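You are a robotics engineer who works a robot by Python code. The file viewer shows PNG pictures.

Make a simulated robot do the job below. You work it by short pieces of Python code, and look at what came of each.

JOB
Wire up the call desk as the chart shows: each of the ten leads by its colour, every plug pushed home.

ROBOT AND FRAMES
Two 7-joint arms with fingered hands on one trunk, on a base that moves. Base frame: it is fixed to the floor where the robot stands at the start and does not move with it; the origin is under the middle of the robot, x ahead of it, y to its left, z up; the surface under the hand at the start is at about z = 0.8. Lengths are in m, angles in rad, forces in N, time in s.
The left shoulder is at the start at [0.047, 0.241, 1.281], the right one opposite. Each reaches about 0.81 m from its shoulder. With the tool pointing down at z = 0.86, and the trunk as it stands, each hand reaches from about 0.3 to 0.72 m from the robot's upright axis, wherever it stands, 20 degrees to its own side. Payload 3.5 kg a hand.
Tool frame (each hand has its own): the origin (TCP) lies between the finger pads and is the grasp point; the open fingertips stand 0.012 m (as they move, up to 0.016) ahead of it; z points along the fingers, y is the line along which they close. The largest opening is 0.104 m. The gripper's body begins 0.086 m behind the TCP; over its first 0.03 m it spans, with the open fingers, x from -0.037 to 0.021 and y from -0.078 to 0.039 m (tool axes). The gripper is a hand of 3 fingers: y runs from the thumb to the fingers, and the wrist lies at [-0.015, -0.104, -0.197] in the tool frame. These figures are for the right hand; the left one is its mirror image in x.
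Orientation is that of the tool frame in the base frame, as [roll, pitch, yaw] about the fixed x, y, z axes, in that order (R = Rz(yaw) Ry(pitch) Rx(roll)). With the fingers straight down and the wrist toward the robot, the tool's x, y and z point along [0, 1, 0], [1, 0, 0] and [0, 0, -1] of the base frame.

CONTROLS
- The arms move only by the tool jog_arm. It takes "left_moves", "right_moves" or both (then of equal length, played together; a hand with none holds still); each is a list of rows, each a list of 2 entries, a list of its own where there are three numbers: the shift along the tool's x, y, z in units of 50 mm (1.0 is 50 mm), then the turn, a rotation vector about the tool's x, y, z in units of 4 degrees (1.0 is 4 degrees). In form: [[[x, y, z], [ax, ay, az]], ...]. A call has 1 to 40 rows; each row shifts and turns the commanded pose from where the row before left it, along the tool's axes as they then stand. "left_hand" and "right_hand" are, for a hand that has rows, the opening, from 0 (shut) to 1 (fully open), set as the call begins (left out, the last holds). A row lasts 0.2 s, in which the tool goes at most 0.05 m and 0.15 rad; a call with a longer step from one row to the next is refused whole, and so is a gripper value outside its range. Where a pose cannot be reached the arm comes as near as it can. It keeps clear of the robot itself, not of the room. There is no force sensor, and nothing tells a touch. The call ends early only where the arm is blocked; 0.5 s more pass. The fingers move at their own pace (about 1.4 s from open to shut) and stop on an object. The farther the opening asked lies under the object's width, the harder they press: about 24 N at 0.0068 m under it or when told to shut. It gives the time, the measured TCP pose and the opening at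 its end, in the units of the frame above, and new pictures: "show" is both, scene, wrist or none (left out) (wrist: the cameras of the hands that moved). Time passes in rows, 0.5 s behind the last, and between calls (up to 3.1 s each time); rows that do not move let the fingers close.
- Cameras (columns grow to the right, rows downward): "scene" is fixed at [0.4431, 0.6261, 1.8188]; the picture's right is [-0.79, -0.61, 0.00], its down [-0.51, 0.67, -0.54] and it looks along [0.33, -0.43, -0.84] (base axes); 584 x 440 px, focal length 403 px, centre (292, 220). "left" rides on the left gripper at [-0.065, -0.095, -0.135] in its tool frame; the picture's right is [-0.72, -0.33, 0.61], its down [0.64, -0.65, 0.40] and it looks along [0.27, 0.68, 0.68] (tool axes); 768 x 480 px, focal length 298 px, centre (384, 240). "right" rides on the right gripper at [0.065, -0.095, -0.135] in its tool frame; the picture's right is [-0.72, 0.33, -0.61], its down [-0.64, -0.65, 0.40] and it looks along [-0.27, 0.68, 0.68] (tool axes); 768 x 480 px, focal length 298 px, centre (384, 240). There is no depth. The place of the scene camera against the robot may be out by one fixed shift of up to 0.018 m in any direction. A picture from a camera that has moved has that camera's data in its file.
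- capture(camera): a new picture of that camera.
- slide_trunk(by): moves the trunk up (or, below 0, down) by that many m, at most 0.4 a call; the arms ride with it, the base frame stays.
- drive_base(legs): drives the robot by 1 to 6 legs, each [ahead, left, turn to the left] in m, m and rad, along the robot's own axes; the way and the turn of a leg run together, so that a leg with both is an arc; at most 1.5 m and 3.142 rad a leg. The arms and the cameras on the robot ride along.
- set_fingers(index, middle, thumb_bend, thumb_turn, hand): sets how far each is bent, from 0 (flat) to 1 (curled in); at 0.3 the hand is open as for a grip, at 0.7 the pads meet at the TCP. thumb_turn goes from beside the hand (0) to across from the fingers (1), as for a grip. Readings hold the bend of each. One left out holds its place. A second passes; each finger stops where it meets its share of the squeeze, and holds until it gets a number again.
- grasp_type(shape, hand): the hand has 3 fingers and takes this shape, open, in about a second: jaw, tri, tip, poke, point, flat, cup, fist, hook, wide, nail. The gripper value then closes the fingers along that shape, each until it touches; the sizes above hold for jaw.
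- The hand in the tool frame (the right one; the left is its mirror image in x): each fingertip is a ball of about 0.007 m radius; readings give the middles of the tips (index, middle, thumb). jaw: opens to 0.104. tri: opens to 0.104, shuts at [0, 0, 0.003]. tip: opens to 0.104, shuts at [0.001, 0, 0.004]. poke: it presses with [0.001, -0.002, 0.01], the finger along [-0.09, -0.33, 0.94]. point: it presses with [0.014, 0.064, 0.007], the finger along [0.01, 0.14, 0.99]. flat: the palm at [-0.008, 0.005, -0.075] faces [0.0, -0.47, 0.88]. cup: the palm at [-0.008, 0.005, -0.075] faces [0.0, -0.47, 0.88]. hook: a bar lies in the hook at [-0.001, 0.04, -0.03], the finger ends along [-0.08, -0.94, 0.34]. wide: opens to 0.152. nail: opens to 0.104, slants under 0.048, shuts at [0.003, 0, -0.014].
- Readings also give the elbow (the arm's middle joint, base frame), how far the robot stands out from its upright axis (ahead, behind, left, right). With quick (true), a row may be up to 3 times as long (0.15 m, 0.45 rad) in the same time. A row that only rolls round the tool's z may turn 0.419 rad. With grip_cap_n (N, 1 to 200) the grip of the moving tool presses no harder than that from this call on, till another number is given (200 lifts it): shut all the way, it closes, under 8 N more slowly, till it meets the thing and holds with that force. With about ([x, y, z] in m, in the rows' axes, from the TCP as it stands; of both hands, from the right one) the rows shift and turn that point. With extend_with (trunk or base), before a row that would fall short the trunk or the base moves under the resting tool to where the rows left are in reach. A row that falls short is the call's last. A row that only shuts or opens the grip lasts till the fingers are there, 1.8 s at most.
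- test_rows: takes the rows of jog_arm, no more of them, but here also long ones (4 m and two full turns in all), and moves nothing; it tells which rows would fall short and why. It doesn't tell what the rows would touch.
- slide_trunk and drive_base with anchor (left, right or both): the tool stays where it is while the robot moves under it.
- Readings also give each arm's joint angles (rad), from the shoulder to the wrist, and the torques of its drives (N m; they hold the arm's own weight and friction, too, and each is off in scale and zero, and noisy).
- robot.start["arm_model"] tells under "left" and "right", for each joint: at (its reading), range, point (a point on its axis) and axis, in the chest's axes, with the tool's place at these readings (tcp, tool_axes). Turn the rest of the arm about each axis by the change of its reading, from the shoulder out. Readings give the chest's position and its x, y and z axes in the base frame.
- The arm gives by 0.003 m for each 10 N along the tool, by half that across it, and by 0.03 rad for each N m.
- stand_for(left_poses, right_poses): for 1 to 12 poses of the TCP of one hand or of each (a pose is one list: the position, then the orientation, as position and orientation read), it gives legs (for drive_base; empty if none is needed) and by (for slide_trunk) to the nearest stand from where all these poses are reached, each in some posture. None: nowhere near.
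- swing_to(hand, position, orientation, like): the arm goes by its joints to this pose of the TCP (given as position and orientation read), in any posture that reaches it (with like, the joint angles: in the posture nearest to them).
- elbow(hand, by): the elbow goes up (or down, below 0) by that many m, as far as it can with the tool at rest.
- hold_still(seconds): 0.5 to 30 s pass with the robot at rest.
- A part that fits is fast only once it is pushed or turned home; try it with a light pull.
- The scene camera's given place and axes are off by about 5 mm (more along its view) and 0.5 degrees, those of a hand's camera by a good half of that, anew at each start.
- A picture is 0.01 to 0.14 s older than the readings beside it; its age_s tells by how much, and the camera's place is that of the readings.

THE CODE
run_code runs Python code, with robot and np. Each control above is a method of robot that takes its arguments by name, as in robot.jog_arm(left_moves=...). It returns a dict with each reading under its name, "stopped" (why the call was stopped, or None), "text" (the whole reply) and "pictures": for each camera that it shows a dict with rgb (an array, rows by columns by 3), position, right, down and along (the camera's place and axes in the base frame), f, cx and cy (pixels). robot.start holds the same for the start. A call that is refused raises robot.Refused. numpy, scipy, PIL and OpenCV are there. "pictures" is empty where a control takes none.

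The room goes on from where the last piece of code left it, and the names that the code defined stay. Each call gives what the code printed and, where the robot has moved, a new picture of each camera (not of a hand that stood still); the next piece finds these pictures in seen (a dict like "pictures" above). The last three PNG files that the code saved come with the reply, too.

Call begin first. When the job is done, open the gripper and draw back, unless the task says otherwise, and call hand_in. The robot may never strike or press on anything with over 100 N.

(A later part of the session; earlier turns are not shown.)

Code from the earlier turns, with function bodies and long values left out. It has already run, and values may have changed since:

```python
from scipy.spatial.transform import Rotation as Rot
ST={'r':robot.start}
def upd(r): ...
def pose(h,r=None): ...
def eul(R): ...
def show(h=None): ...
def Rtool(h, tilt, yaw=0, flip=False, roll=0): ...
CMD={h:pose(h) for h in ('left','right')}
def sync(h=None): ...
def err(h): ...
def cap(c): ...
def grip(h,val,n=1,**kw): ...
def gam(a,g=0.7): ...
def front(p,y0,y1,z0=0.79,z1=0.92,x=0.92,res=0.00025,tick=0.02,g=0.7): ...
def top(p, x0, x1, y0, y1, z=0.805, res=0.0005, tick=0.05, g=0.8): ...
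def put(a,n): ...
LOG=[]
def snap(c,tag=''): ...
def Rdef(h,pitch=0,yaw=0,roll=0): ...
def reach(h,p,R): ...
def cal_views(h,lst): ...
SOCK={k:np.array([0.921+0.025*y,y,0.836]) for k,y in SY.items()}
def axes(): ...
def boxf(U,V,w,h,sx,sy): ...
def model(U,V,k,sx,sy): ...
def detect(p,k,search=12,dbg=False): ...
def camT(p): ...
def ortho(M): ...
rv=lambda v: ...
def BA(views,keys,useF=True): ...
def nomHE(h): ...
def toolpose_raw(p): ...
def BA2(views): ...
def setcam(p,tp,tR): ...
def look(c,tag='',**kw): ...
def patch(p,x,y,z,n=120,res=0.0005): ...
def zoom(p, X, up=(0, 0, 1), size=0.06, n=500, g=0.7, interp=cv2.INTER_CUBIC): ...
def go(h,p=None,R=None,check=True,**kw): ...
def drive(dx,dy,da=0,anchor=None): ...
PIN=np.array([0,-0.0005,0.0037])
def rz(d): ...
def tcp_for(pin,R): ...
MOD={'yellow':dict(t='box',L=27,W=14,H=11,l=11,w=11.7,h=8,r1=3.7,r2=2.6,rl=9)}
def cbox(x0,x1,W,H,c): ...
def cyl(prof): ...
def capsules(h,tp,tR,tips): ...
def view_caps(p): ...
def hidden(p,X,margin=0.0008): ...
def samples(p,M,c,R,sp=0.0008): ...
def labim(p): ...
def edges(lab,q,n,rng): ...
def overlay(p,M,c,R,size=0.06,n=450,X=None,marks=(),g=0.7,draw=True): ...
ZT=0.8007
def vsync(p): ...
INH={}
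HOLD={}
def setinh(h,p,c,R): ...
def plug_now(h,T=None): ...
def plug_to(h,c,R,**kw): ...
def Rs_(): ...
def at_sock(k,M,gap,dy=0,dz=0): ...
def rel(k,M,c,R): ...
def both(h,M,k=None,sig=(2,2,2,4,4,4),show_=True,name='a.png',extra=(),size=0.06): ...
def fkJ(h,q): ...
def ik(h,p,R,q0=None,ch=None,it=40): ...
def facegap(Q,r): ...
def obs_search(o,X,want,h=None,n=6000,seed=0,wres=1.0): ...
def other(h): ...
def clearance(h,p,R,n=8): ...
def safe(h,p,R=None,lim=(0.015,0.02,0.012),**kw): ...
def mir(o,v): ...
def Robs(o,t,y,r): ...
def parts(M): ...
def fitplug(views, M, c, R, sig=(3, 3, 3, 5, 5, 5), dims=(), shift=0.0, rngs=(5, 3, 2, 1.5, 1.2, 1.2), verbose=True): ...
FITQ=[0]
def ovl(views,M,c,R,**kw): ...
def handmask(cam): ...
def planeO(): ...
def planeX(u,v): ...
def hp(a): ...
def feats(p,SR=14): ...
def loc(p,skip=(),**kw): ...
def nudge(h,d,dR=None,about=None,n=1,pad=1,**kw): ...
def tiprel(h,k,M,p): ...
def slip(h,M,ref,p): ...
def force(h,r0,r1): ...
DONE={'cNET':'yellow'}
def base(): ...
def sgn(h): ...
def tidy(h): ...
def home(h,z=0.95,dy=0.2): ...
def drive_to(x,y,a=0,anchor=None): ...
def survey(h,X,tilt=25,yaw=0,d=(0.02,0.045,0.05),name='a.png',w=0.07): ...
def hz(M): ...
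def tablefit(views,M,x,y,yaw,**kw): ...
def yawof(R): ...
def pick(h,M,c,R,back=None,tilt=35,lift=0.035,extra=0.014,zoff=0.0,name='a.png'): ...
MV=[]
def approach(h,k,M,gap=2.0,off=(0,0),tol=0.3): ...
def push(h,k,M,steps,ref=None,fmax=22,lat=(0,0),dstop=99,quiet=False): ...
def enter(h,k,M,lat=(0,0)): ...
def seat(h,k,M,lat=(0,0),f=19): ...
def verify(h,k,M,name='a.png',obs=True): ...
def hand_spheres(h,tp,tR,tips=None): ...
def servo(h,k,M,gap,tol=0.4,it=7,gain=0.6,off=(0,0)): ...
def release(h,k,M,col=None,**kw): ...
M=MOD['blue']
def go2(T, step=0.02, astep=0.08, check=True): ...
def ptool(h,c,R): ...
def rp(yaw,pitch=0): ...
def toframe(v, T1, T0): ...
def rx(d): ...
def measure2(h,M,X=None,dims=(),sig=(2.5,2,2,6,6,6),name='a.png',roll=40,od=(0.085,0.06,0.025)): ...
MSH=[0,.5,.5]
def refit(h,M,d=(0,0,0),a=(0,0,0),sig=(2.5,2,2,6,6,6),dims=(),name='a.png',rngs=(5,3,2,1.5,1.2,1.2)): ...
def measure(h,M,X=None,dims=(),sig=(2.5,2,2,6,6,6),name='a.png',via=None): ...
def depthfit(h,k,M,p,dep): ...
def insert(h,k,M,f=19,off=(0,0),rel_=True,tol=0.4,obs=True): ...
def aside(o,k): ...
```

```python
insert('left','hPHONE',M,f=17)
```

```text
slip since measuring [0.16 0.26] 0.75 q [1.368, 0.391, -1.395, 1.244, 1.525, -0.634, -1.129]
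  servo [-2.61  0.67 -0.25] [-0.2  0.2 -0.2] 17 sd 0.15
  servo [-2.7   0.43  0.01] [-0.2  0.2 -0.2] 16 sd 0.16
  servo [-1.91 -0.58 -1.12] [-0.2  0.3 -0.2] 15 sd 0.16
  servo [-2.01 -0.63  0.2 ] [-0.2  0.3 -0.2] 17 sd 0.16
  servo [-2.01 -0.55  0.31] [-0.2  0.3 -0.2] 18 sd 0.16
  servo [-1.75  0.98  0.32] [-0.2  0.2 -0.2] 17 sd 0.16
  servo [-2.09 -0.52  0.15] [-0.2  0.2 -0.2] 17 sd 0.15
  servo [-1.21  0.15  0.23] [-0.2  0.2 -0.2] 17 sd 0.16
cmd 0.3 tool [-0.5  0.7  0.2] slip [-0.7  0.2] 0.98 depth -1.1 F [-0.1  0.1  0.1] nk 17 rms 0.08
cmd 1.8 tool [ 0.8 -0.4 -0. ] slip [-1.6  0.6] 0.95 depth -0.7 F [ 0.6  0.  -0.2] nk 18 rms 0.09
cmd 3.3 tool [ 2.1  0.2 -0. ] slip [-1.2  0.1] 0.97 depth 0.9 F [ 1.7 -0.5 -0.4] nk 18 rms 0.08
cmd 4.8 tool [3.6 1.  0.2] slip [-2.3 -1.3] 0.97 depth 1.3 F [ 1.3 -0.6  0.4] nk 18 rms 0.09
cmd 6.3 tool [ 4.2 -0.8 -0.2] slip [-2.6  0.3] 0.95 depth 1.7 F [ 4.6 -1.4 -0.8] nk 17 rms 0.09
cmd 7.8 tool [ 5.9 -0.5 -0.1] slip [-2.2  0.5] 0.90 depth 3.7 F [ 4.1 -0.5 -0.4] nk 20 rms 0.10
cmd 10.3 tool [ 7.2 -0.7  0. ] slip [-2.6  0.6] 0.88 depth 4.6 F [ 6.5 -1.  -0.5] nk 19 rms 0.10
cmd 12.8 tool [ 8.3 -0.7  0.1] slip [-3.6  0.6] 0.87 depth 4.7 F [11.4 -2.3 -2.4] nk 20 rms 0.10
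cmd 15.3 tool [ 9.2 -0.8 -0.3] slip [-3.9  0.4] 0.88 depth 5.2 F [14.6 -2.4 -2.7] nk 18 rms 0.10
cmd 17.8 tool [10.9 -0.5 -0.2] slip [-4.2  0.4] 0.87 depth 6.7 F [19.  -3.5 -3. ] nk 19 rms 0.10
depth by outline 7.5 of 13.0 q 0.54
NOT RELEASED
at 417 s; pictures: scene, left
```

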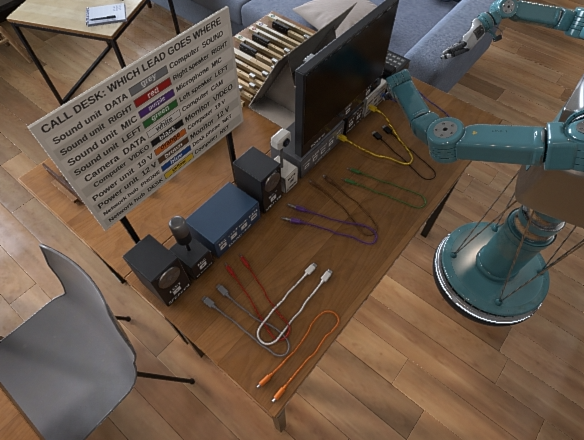

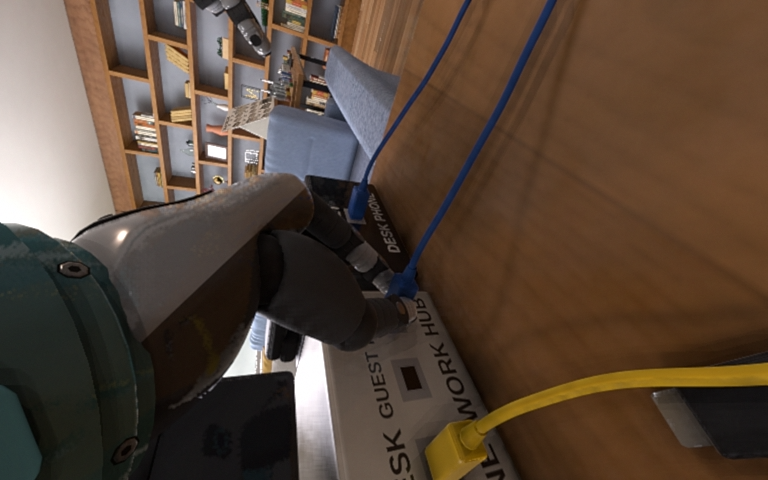

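```python
p,dep,F,sl=push('left','hPHONE',M,[0.01,1,1.5,1.5],fmax=23,lat=(0.3,0.4))
print(depthfit('left','hPHONE',M,p,dep+1))
verify('left','hPHONE',M)
```

```text
cmd 17.8 tool [13.5  0.1  0.3] slip [-2.1  0.6] 0.85 depth 11.3 F [12.3 -1.3 -2.1] nk 20 rms 0.09
cmd 18.8 tool [13.7  0.4  0.3] slip [-2.1  0.6] 0.85 depth 11.6 F [13.1 -0.9 -2.4] nk 22 rms 0.09
cmd 20.3 tool [13.9  0.2  0.3] slip [-2.1  0.4] 0.84 depth 11.9 F [15.5 -1.7 -2.1] nk 21 rms 0.09
cmd 21.8 tool [14.1  0.3  0.2] slip [-2.1  0.3] 0.85 depth 12.0 F [18.  -2.6 -3.3] nk 21 rms 0.09
(np.float64(12.507128862200032), np.float64(0.47167874268801624))
hPHONE tip rel mm (in,left,up) [13.24  0.08  0.44] roll,pitch(down+),yaw [ 0.  -0.4  0.2]
GAP -0.24 q 0.45 20 8
at 422 s; pictures: scene, right, left, a.png
```

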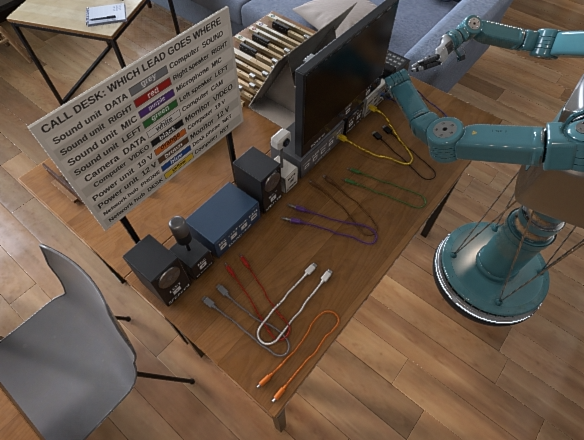

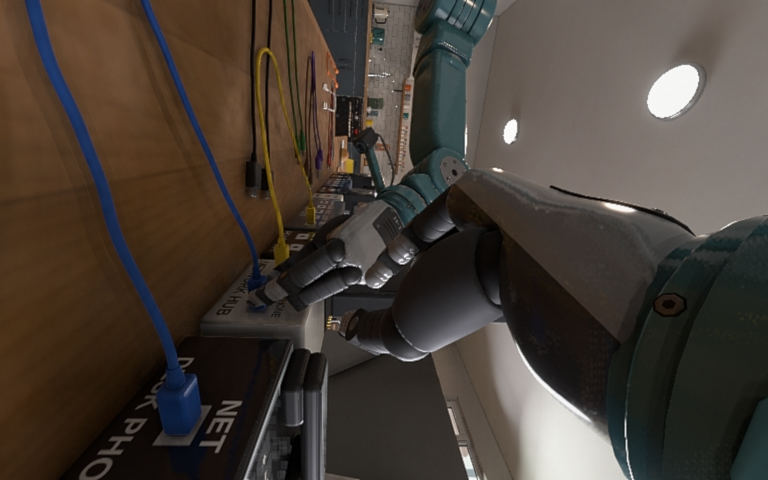

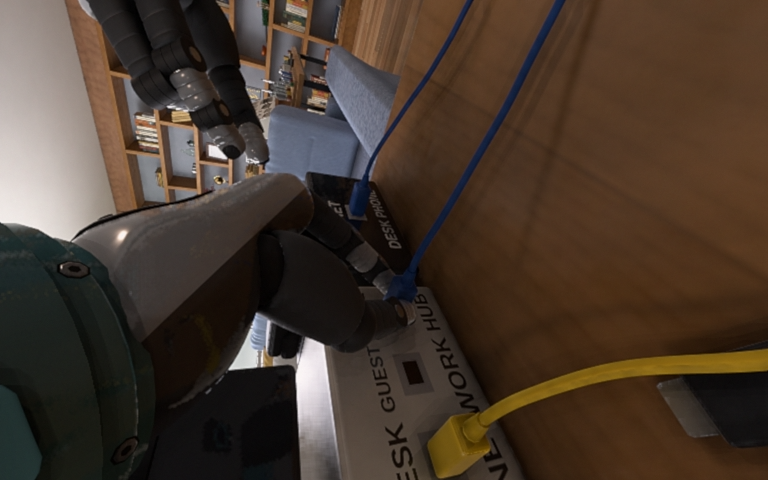

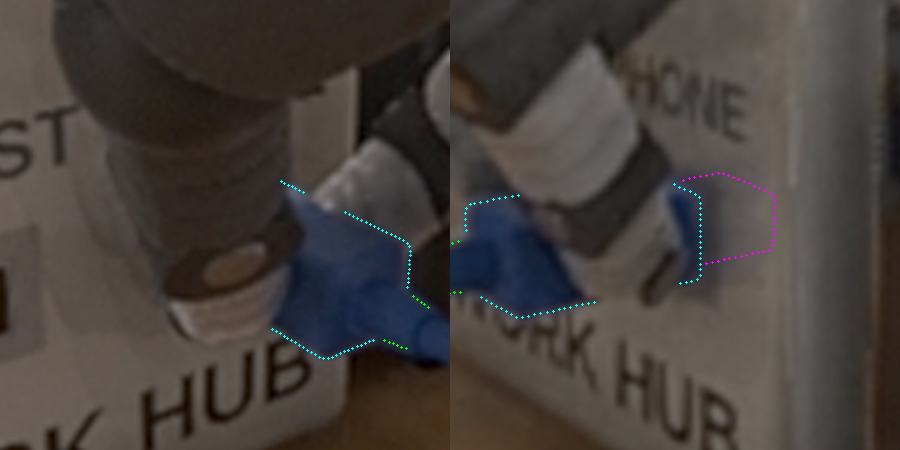

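```python
release('left','hPHONE',M,lat=(0.2,0.3),name='b.png');DONE['hPHONE']='blue'
home('right');home('left')
drive_to(0.235,-0.13)
sv=survey('left',[0.80,-0.14],yaw=10,d=(0.05,0.04,0.05),tilt=20);show()
```

```text
hPHONE tip rel mm (in,left,up) [13.17 -0.17  0.2 ] roll,pitch(down+),yaw [ 0.  -0.  -0.4]
GAP -0.17 q 0.58 21 11
base [0.2413, -0.128, -0.001]
survey nk 33 sd 0.09
left p [0.8558, -0.1696, 0.8513] o [-3.141, -0.348, 0.172] w 0.0277 q [1.433, 0.192, -1.426, 1.21, 1.227, -0.815, -0.503] elb [0.6127, 0.1437, 1.0588]
right p [0.7658, -0.3329, 0.9485] o [3.14, 0.616, 3.122] w 0.0206 q [1.178, 1.11, -0.993, 2.07, 1.41, -0.874, -0.899] elb [0.4639, -0.6265, 1.0761]
base [0.2414, -0.1275, -0.001] chest [0.3038, -0.1263, 1.1525] t 437.3
at 437 s; pictures: scene, right, left, b.png, a.png
```

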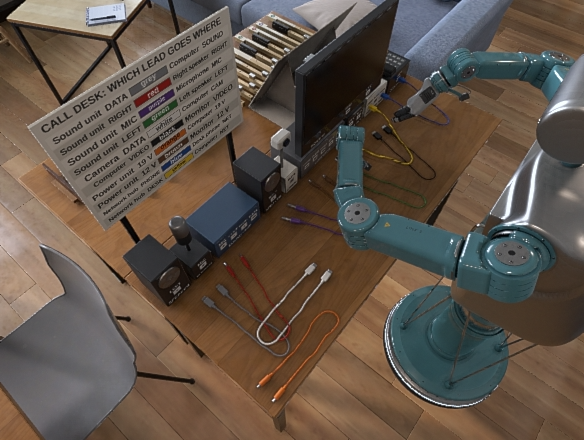

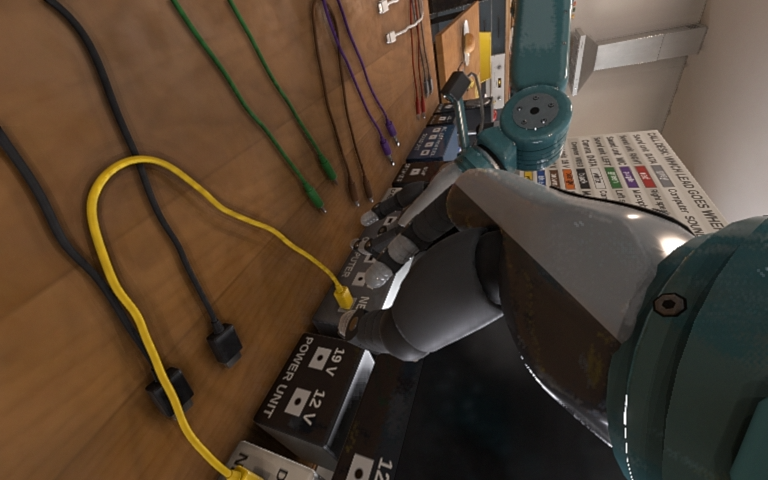

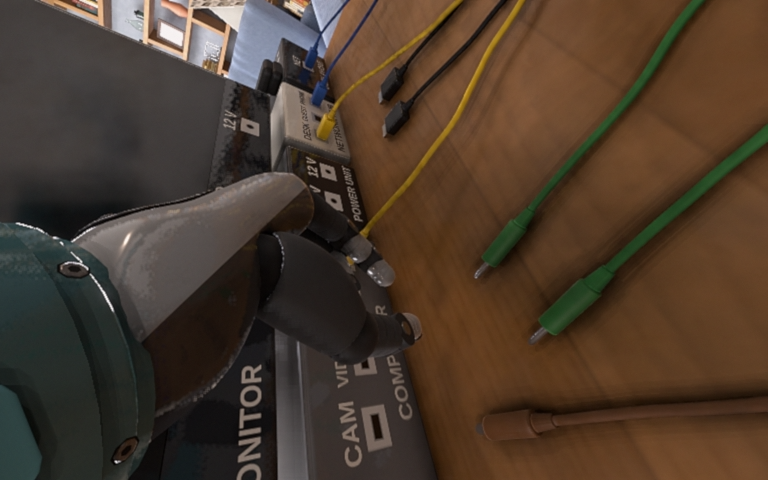

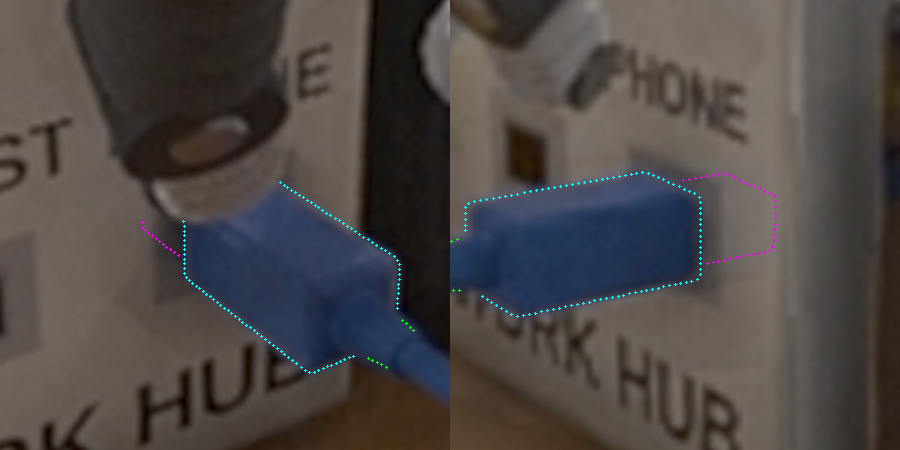

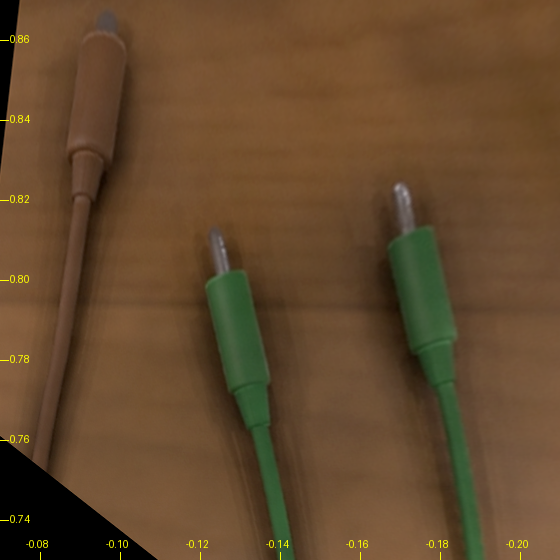

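```python
MOD['green']=dict(t='cyl',L=28,W=10,l=14,w=3.5,r1=3.7,r2=2.5,rl=9,ch=0.9,cl=1.5)
M=MOD['green']
m,c,R=tablefit([sv],M,0.800,-0.1265,13,dims=('L','W','l'));m2,cB,RB=tablefit([sv],M,0.811,-0.1725,13,dims=('L','W','l'))
put(np.hstack([ovl([sv],m,c,R,n=350),ovl([sv],m2,cB,RB,n=350)]),'b.png')
m,c,R=tablefit([sv],M,*c[:2],yawof(R))
p4=pick('left',M,c,R);show('left')
```

```text
fit c [ 0.801  -0.1266  0.8057] rpy [-0.   0.3 12.8] n 263 q 0.78 sd [0.2 0.1 0.3 0.  1.4 0.5] {'L': 28.5, 'W': 10.6, 'l': 13.4} sh [0.]
fit c [ 0.8117 -0.1734  0.8057] rpy [-0.   0.2 12.5] n 208 q 0.80 sd [0.2 0.2 0.3 0.  1.4 0.9] {'L': 28.6, 'W': 10.3, 'l': 13.3} sh [0.]
fit c [ 0.8009 -0.1266  0.8058] rpy [-0.   1.8 11.7] n 260 q 0.58 sd [0.2 0.1 0.3 0.  1.1 0.4] {} sh [0.]
fit c [ 0.7998 -0.1263  0.8058] rpy [-0.   1.7 11.1] n 101 q 0.72 sd [0.5 0.2 0.2 0.  0.5 0.6] {} sh [0.]
w 0.0 [[-0.0048, -0.0082, 0.001], [0.0096, -0.0029, -0.0545], [0.0057, 0.0045, -0.0017]]
fit c [ 0.7993 -0.1269  0.8411] rpy [ 0.   2.5 11.9] n 23 q 0.01 sd [1.5 1.  0.9 0.  2.6 1.9] {} sh [0.]
w 0.0
left p [0.7822, -0.1308, 0.8457] o [3.141, -0.61, 0.2] w 0.0 q [1.33, 0.456, -1.517, 1.84, 0.55, -0.908, 0.03] elb [0.5829, 0.2197, 1.0353]
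base [0.2414, -0.1275, -0.001] chest [0.3053, -0.1268, 1.1521] t 445.5
at 446 s; pictures: scene, left, b.png, a.png
```

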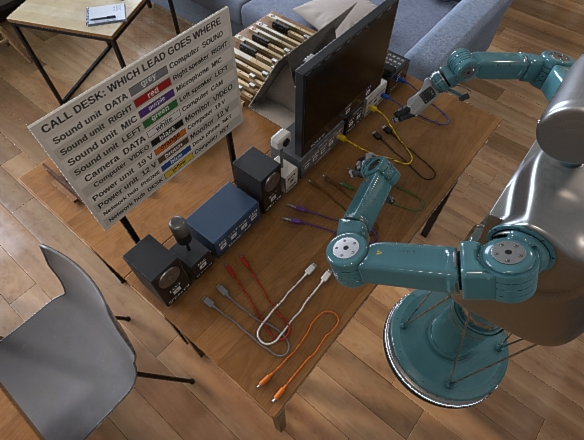

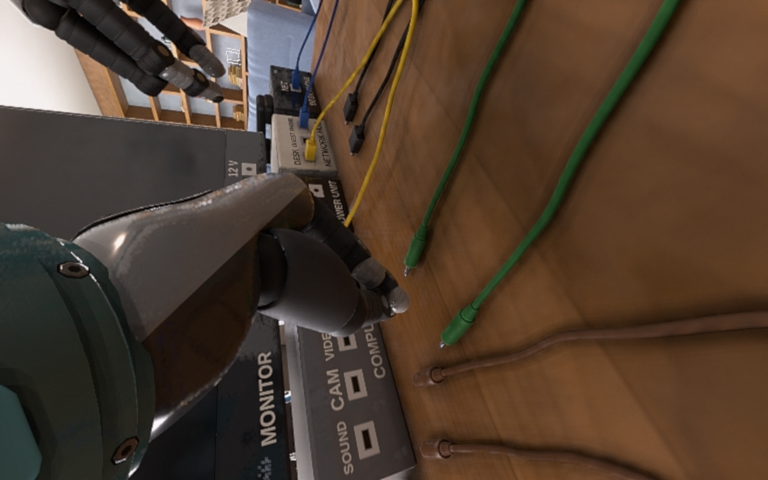

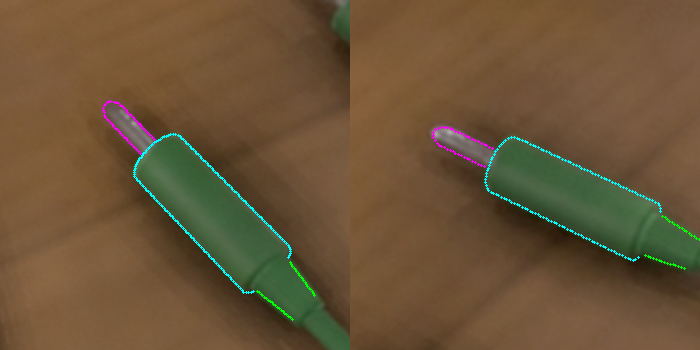

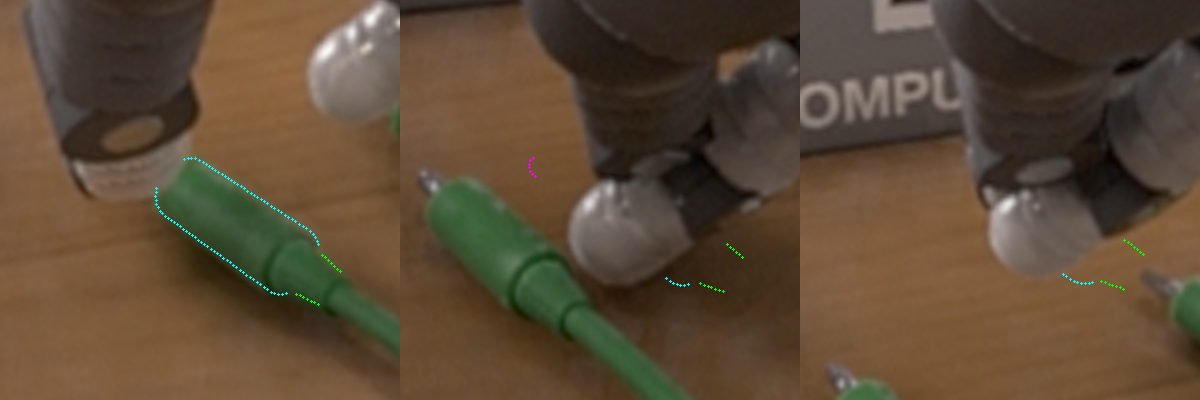

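```python
HOLD.clear();MOD['green'].update(L=28.3,W=10.3,l=13.6);MOD['red']=dict(MOD['green'])
grip('left',0.3,n=2)
upd(robot.grasp_type(shape='nail',hand='left'))
r=grip('left',0.2,n=5);print(r['left_gripper_width'],r['left_fingertips'])
sv=survey('left',[0.79,-0.12],yaw=10,d=(0.04,0.03,0.04),tilt=20)
for g in(0.2,):
    r=grip('left',g,n=4);print(r['left_gripper_width'],r['left_fingertips'])
```

```text
0.0204 [[-0.0024, 0.0173, -0.0121], [0.0089, -0.0043, -0.0468], [-0.0015, -0.0177, -0.0148]]
survey nk 20 sd 0.1
0.0217 [[-0.0025, 0.0185, -0.0135], [0.0089, -0.0043, -0.0468], [-0.0011, -0.019, -0.0146]]
at 455 s; pictures: scene, left, a.png
```

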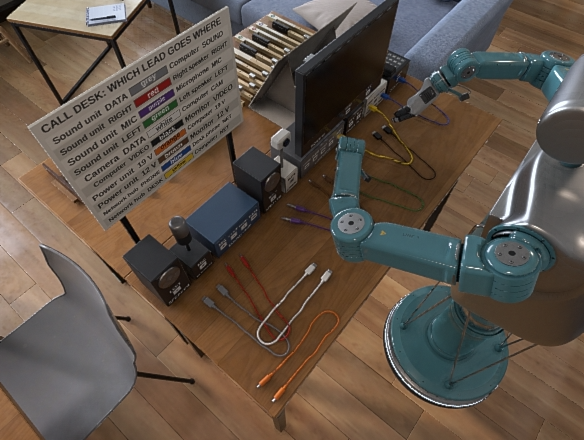

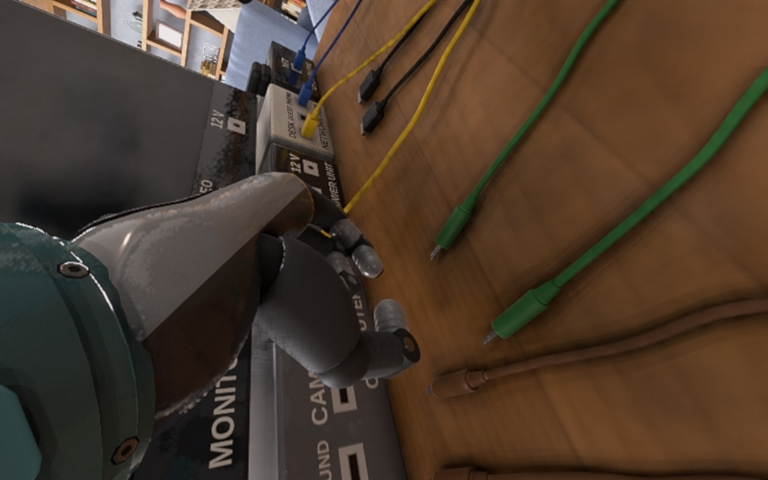

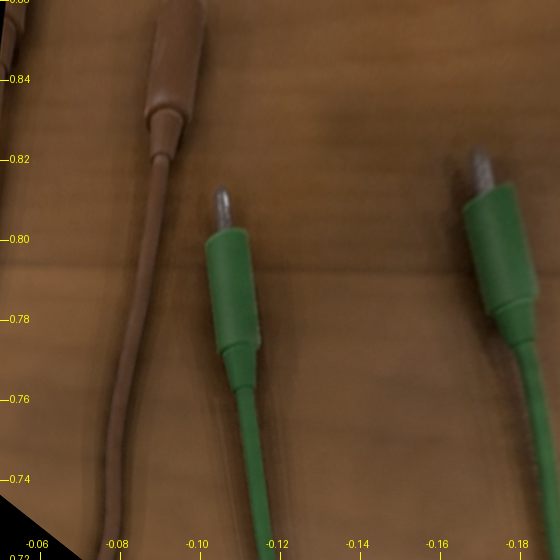

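```python
_caps=capsules
def capsules(h,tp,tR,tips):
    i,m,t=[np.array(x) for x in tips]
    if i[2]>-0.007:return _caps(h,tp,tR,tips)
    s=1 if h=='right' else -1;di=i[1]-0.0142;dt=t[1]+0.0142
    I=[i,np.array([i[0],0.0275+di,-0.017]),np.array([0.004*s,0.040+di*.7,-0.040]),np.array([0.008*s,0.027,-0.083])]
    T=[t,np.array([t[0],-0.036+dt,-0.0175]),np.array([0,-0.039+dt*.6,-0.045]),np.array([0,-0.033,-0.09])]
    Mi=[m,np.array([-0.01*s,0.003,-0.031]),np.array([-0.011*s,0.027,-0.034]),np.array([-0.012*s,0.028,-0.083])]
    C=[(I[0],I[1],.007),(I[1],I[2],.008),(I[2],I[3],.010),(T[0],T[1],.008),(T[1],T[2],.0095),(T[2],T[3],.015),(Mi[0],Mi[1],.007),(Mi[1],Mi[2],.008),(Mi[2],Mi[3],.010)]
    return [(tp+tR@a,tp+tR@b,r) for a,b,r in C]
def pinof(h): return np.array([-0.0025*sgn(h),0,-0.0143]) if ST['r'][h+'_shape']=='nail' else PIN
def hover(h,M,c,R,back=None,tilt=35,extra=0.014,hmin=0.0076,roll=0):
    back=(back or M.get('back',16))*1e-3;Rg=Rtool(h,tilt,yaw=yawof(R),roll=roll);op=(M['W']*1e-3+extra)/0.104
    def tg(c,dz=0):
        q=c-R[:,0]*back;q[2]=max(q[2],ZT+hmin)+dz;return q-Rg@pinof(h)
    if CMD[h][0][2]<tg(c,0.04)[2]:go(h,CMD[h][0]+[0,0,0.02],check=False)
    safe(h,tg(c,0.045),Rg,grip=op,lim=(0.008,0.015,0.01))
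    go(h,tg(c,0.018),Rg,step=0.01,pad=1)
    p=look(h);vsync(p);m,c1,R1=fitplug([p],M,c,R,sig=(1.5,1.5,.2,.5,.5,1.5),rngs=(3,2,1.5,1.2))
    if FITQ[0]>0.35 and np.linalg.norm(c1-c)<0.004:c=c1
    else:print('hover fit not used')
    go(h,tg(c,0.003),Rg,step=0.006,pad=1);p2=look(h)
    if p2['nk']>=8:vsync(p2)
    return c,tg,p,p2
def heights(h,p): return np.round([(p['tool'][0]+p['tool'][1]@t)[2]*1e3-ZT*1e3 for t in (p['r'][h+'_fingertips'][0],p['r'][h+'_fingertips'][2])],1)
m,c,R=tablefit([sv],M,0.8115,-0.1734,12.5)
c,tg,p,p2=hover('left',M,c,R,tilt=20,extra=0.010,back=17)
for dz in(0.001,0,-0.001):
    go('left',tg(c,dz),step=0.003,pad=1);p3=look('left');print(dz,heights('left',p3),np.round(force('left',p2['r'],p3['r'])[0],1),p3['r']['left_fingertips'])
safe('right',[0.83,-0.30,0.90],Robs('right',40,-15,-10))
po=look('right');put(np.hstack([zoom(q,c-R[:,0]*0.015,size=0.1,n=550)['rgb'] for q in(p3,po)]),'a.png')
```

```text
fit c [ 0.8119 -0.1732  0.8059] rpy [ 0.   0.5 12.8] n 179 q 0.78 sd [0.2 0.3 0.3 0.  1.3 1.2] {} sh [0.]
fit c [ 0.8115 -0.1731  0.8059] rpy [ 0.   0.6 13.3] n 101 q 0.69 sd [0.4 0.3 0.2 0.  0.5 0.6] {} sh [0.]
0.001 [7.9 9.3] [ 0.1  0.1 -0.2] [[-0.0025, 0.0185, -0.0135], [0.0089, -0.0043, -0.0468], [-0.0011, -0.019, -0.0146]]
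0 [6.8 8.2] [ 0.4  0.1 -0.3] [[-0.0025, 0.0185, -0.0135], [0.0089, -0.0043, -0.0468], [-0.0011, -0.019, -0.0146]]
-0.001 [7.6 8.2] [-0.2  2.1 -1.5] [[-0.0016, 0.0168, -0.0142], [0.0089, -0.0043, -0.0468], [-0.0011, -0.019, -0.0146]]
at 461 s; pictures: scene, right, left, a.png
```

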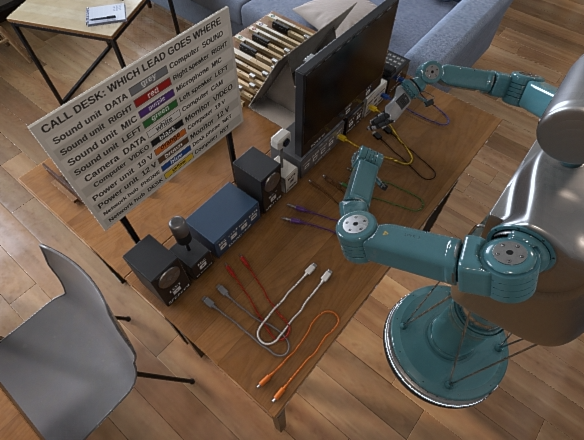

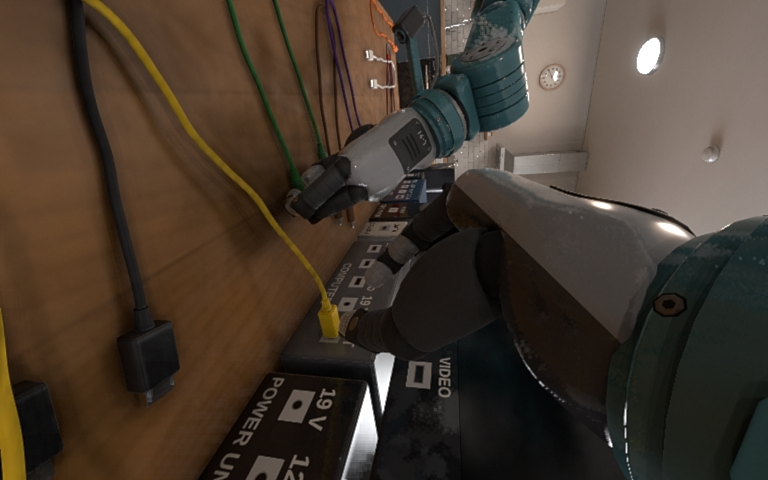

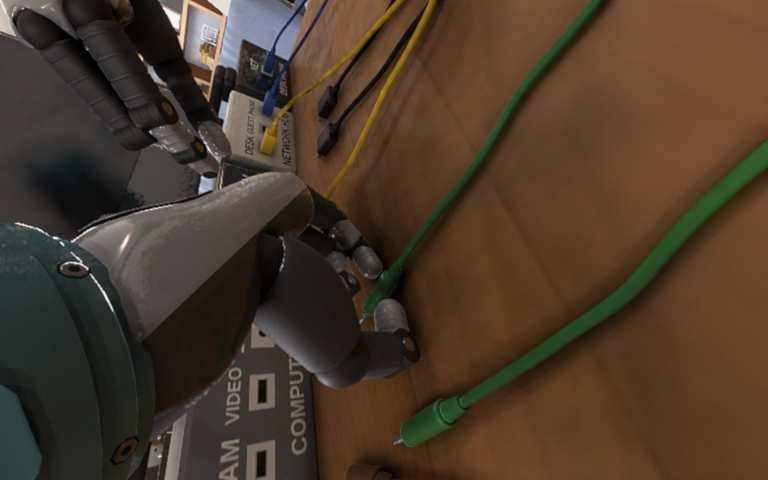

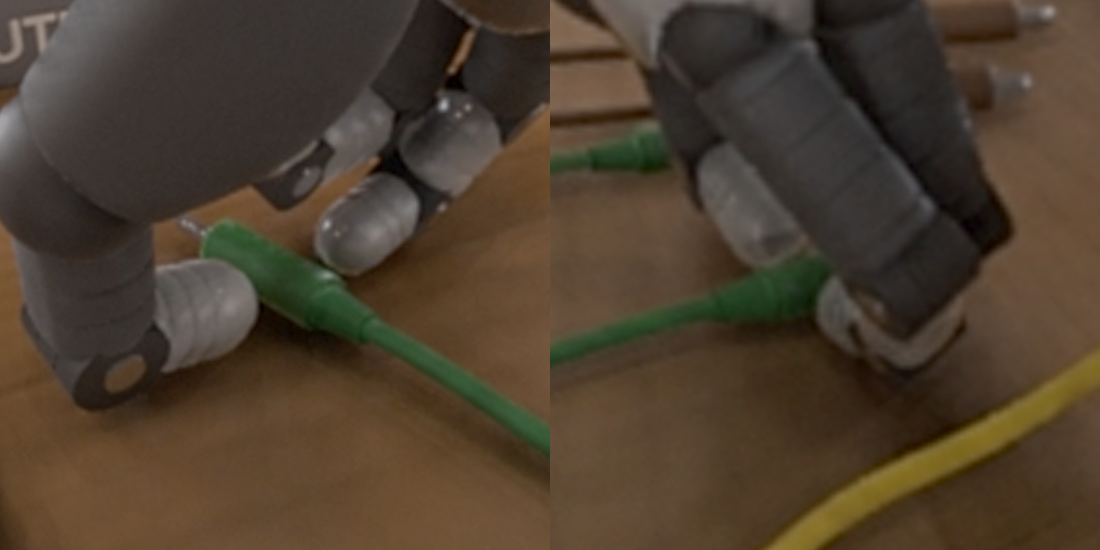

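```python
go('left',CMD['left'][0]+[0,0,-0.0008],pad=0)
r=grip('left',0,n=6,grip_cap_n=5);print(r['left_gripper_width'],r['left_fingertips']);p5=look('left')
INH['left']=(p5['tool'][1].T@(c-p5['tool'][0]),p5['tool'][1].T@R)
go('left',CMD['left'][0]+[0,0,0.03],step=0.006,check=False);p6=look('left');r=ST['r'];print(r['left_gripper_width'],r['left_fingertips'])
po=look('right');c6,R6=plug_now('left',p6['tool'])
put(np.hstack([overlay(p5,M,c,R),overlay(p6,M,c6,R6),overlay(po,M,c6,R6)]),'a.png')
```

```text
0.0068 [[-0.0028, 0.009, -0.0136], [0.0085, -0.0032, -0.0558], [-0.0031, -0.0128, -0.0158]]
0.0061 [[-0.0037, 0.0077, -0.0145], [0.0091, -0.004, -0.0541], [-0.003, -0.0133, -0.0147]]
at 465 s; pictures: scene, left, a.png
```

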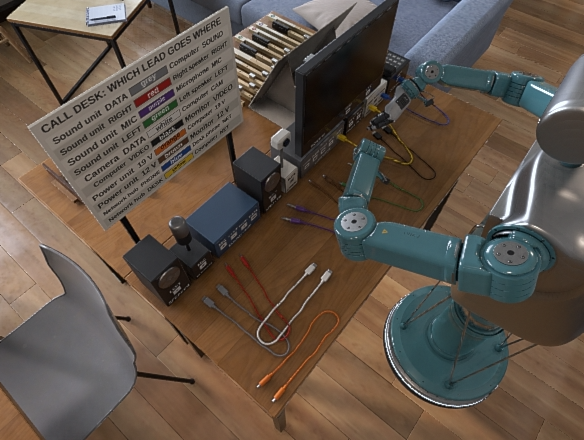

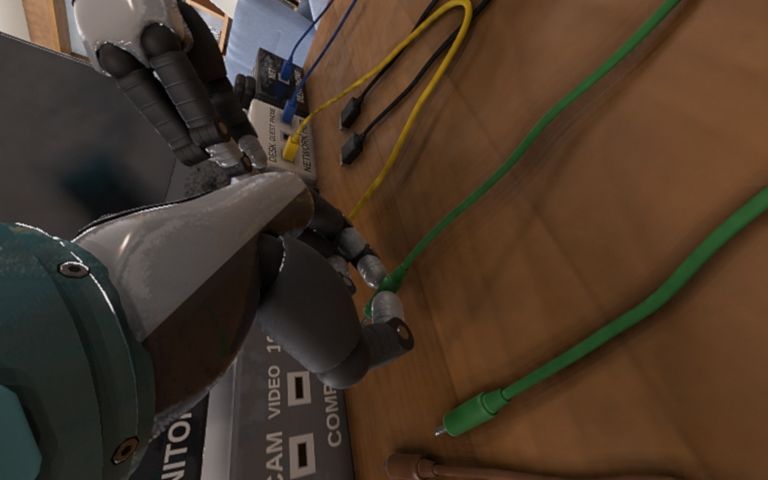

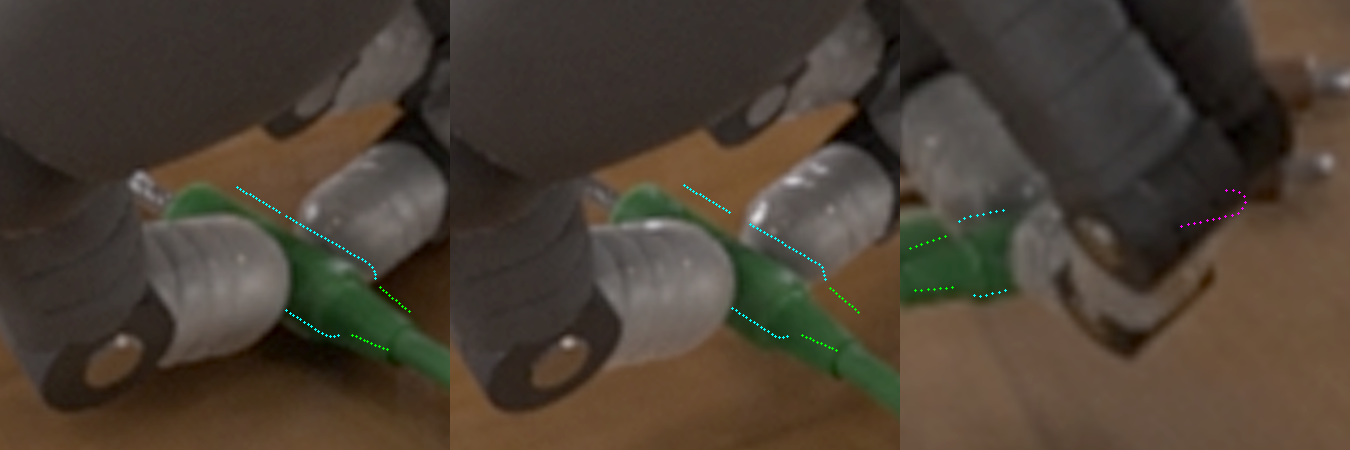

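```python
go('left',CMD['left'][0]+[0,0,-0.018],step=0.006,check=False)
ims=[]
for cp in(5,9,14,20,200):
    r=grip('left',0,n=4,grip_cap_n=cp);q=look('left');print(cp,r['left_gripper_width'],r['left_fingertips'][0],r['left_fingertips'][2],r['left_bend'])
    ims.append(zoom(q,plug_now('left',q['tool'])[0]+[-0.012,0,0],size=0.06,n=270)['rgb'])
put(np.hstack(ims),'a.png')
```

```text
5 0.0061 [-0.0037, 0.0077, -0.0145] [-0.003, -0.0133, -0.0147] [0.75, 0.98, 0.5, 1.0]
9 0.0055 [-0.0037, 0.0077, -0.0145] [-0.003, -0.0133, -0.0147] [0.75, 0.98, 0.5, 1.0]
14 0.0041 [-0.0031, 0.0085, -0.0127] [-0.003, -0.013, -0.0148] [0.75, 1.0, 0.5, 1.0]
20 0.0043 [-0.0031, 0.0085, -0.0127] [-0.003, -0.013, -0.0148] [0.75, 1.0, 0.5, 1.0]
200 0.0037 [-0.005, 0.0078, -0.0137] [-0.0019, -0.012, -0.0146] [0.75, 1.0, 0.5, 1.0]
at 471 s; pictures: scene, left, a.png
```

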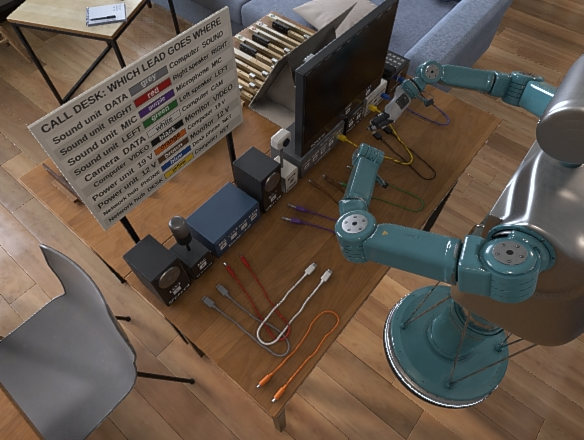

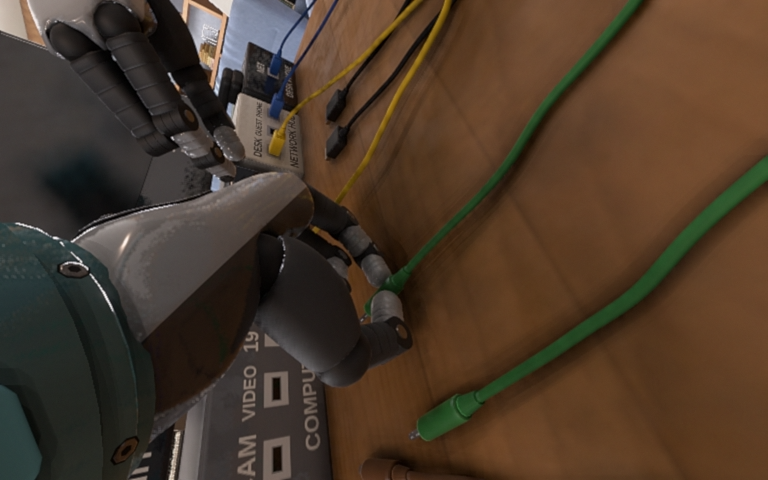

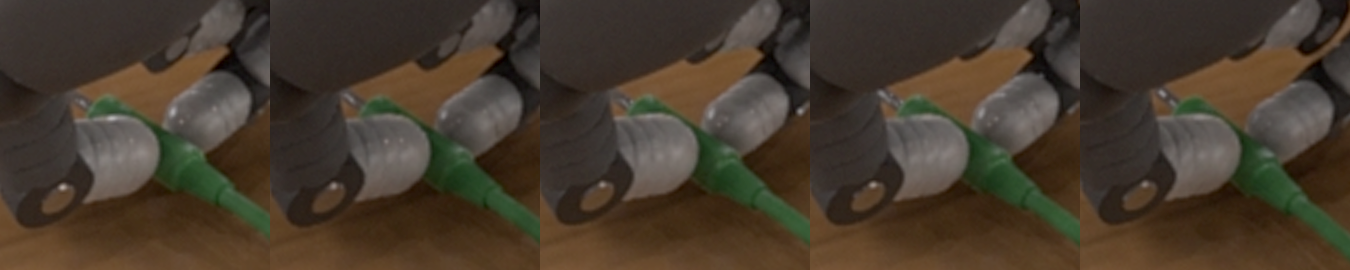

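```python
HOLD['left']=M
safe('right',[0.76,-0.42,1.10],Rtool('right',10,yaw=-10))
q=look('right');S=cap('scene')
put(np.vstack([top(q,0.93,0.48,0.3,-0.72,z=ZT+0.003,res=0.001),top(S,0.93,0.48,0.3,-0.72,z=ZT+0.003,res=0.001)]),'a.png')
```

```text
at 473 s; pictures: scene, right, a.png
```

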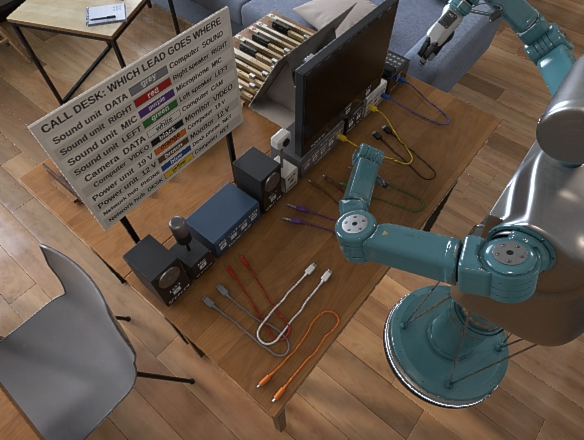

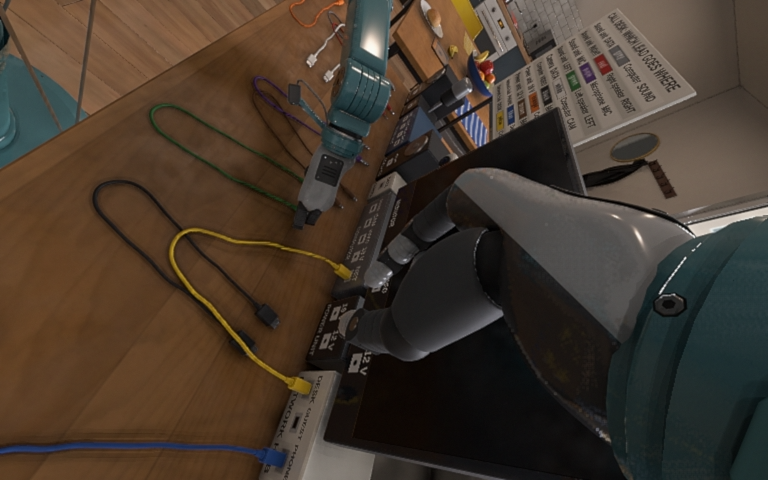

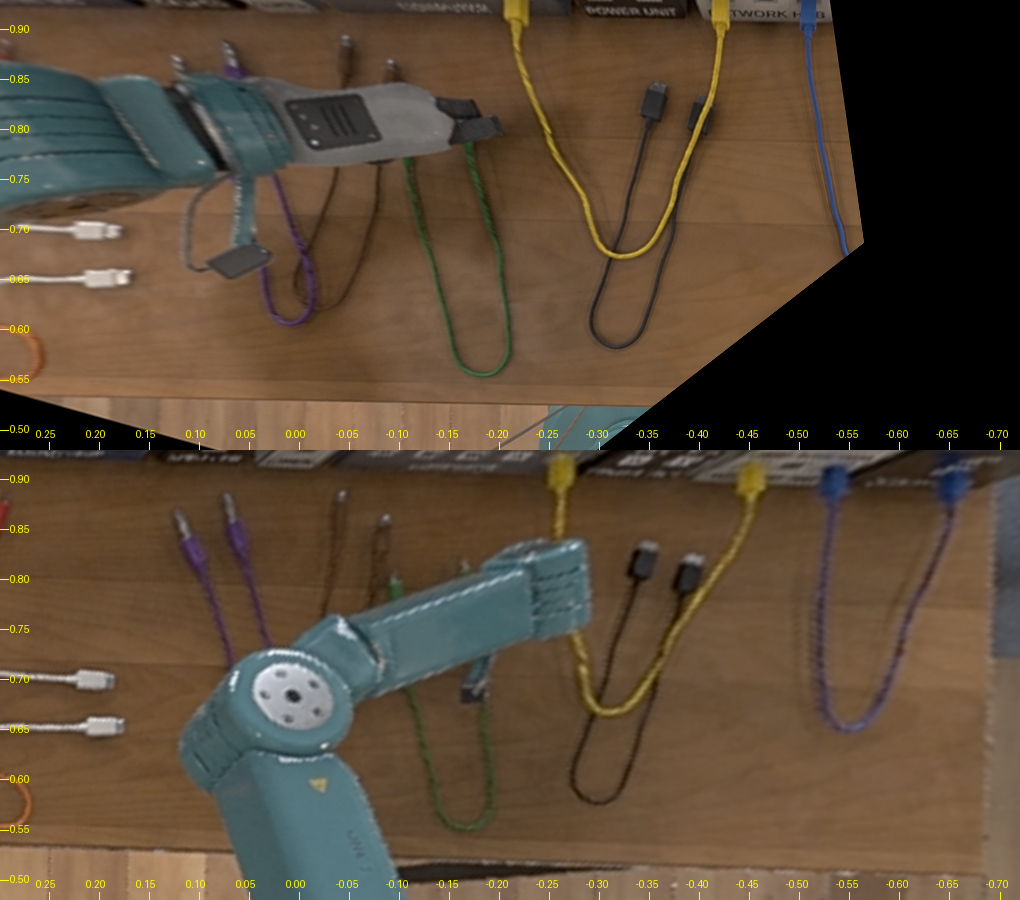

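```python
def putdown(h,M,c,yaw,op=None):
    c=np.array([c[0],c[1],ZT+hz(M)+0.0012])
    plug_to(h,c+[0,0,0.02],rz(yaw),step=0.015)
    p=look(h)
    if p['nk']>=8:vsync(p)
    plug_to(h,c,rz(yaw),step=0.005,pad=1)
    HOLD.pop(h,None);grip(h,op or (M['W']+10)/104,n=4)
    go(h,CMD[h][0]+[0,0,0.04],step=0.01,check=False)
safe('right',[0.80,-0.36,0.95],Robs('right',40,-10,0))
q=look('left');vsync(q);c,R=plug_now('left');m,c,R=fitplug([q],M,c,R,sig=(2,2,2,3,3,3));setinh('left',q,c,R)
putdown('left',M,[0.79,-0.168],10)
upd(robot.grasp_type(shape='tip',hand='left'));grip('left',0.22,n=5)
sv=survey('left',[0.78,-0.168],yaw=10,d=(0.04,0.03,0.05),tilt=25,name=None)
m,c,R=tablefit([sv],M,0.79,-0.168,10);put(ovl([sv],m,c,R,n=300),'b.png')
c,tg,p,p2=hover('left',M,c,R,tilt=30,extra=0.010,back=16,hmin=0.0074)
go('left',tg(c,0),step=0.003,pad=1);p3=look('left');print(heights('left',p3),np.round(force('left',p2['r'],p3['r'])[0],1))
r=grip('left',0,n=6,grip_cap_n=4);print(r['left_gripper_width'],r['left_fingertips']);p5=look('left')
INH['left']=(p5['tool'][1].T@(c-p5['tool'][0]),p5['tool'][1].T@R)
go('left',CMD['left'][0]+[0,0,0.01],step=0.004,check=False);p6=look('left');r=ST['r'];print(r['left_gripper_width'],r['left_fingertips'])
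put(np.hstack([overlay(p5,M,c,R),overlay(p6,M,*plug_now('left',p6['tool']))]),'a.png')
```

```text
fit c [ 0.8111 -0.171   0.8142] rpy [ 0.4  5.9 16.9] n 77 q 0.09 sd [1.5 1.5 1.2 0.  1.9 2.3] {} sh [0.]
survey nk 24 sd 0.11
fit c [ 0.7905 -0.1672  0.806 ] rpy [ 0.   1.2 10.3] n 211 q 0.73 sd [0.2 0.2 0.3 0.  1.  0.5] {} sh [0.]
fit c [ 0.7899 -0.167   0.806 ] rpy [-0.   1.1  9.6] n 94 q 0.73 sd [0.5 0.2 0.2 0.  0.5 0.6] {} sh [0.]
[7.2 9.2] [-1.1  0.5 -2. ]
0.0004 [[-0.001, 0.0094, 0.0043], [0.0085, -0.0032, -0.0525], [0.0, -0.0096, 0.0032]]
0.0002 [[-0.0017, 0.0045, 0.0033], [0.0091, -0.0033, -0.0537], [0.0, -0.0052, 0.0028]]
at 493 s; pictures: scene, right, left, b.png, a.png
```

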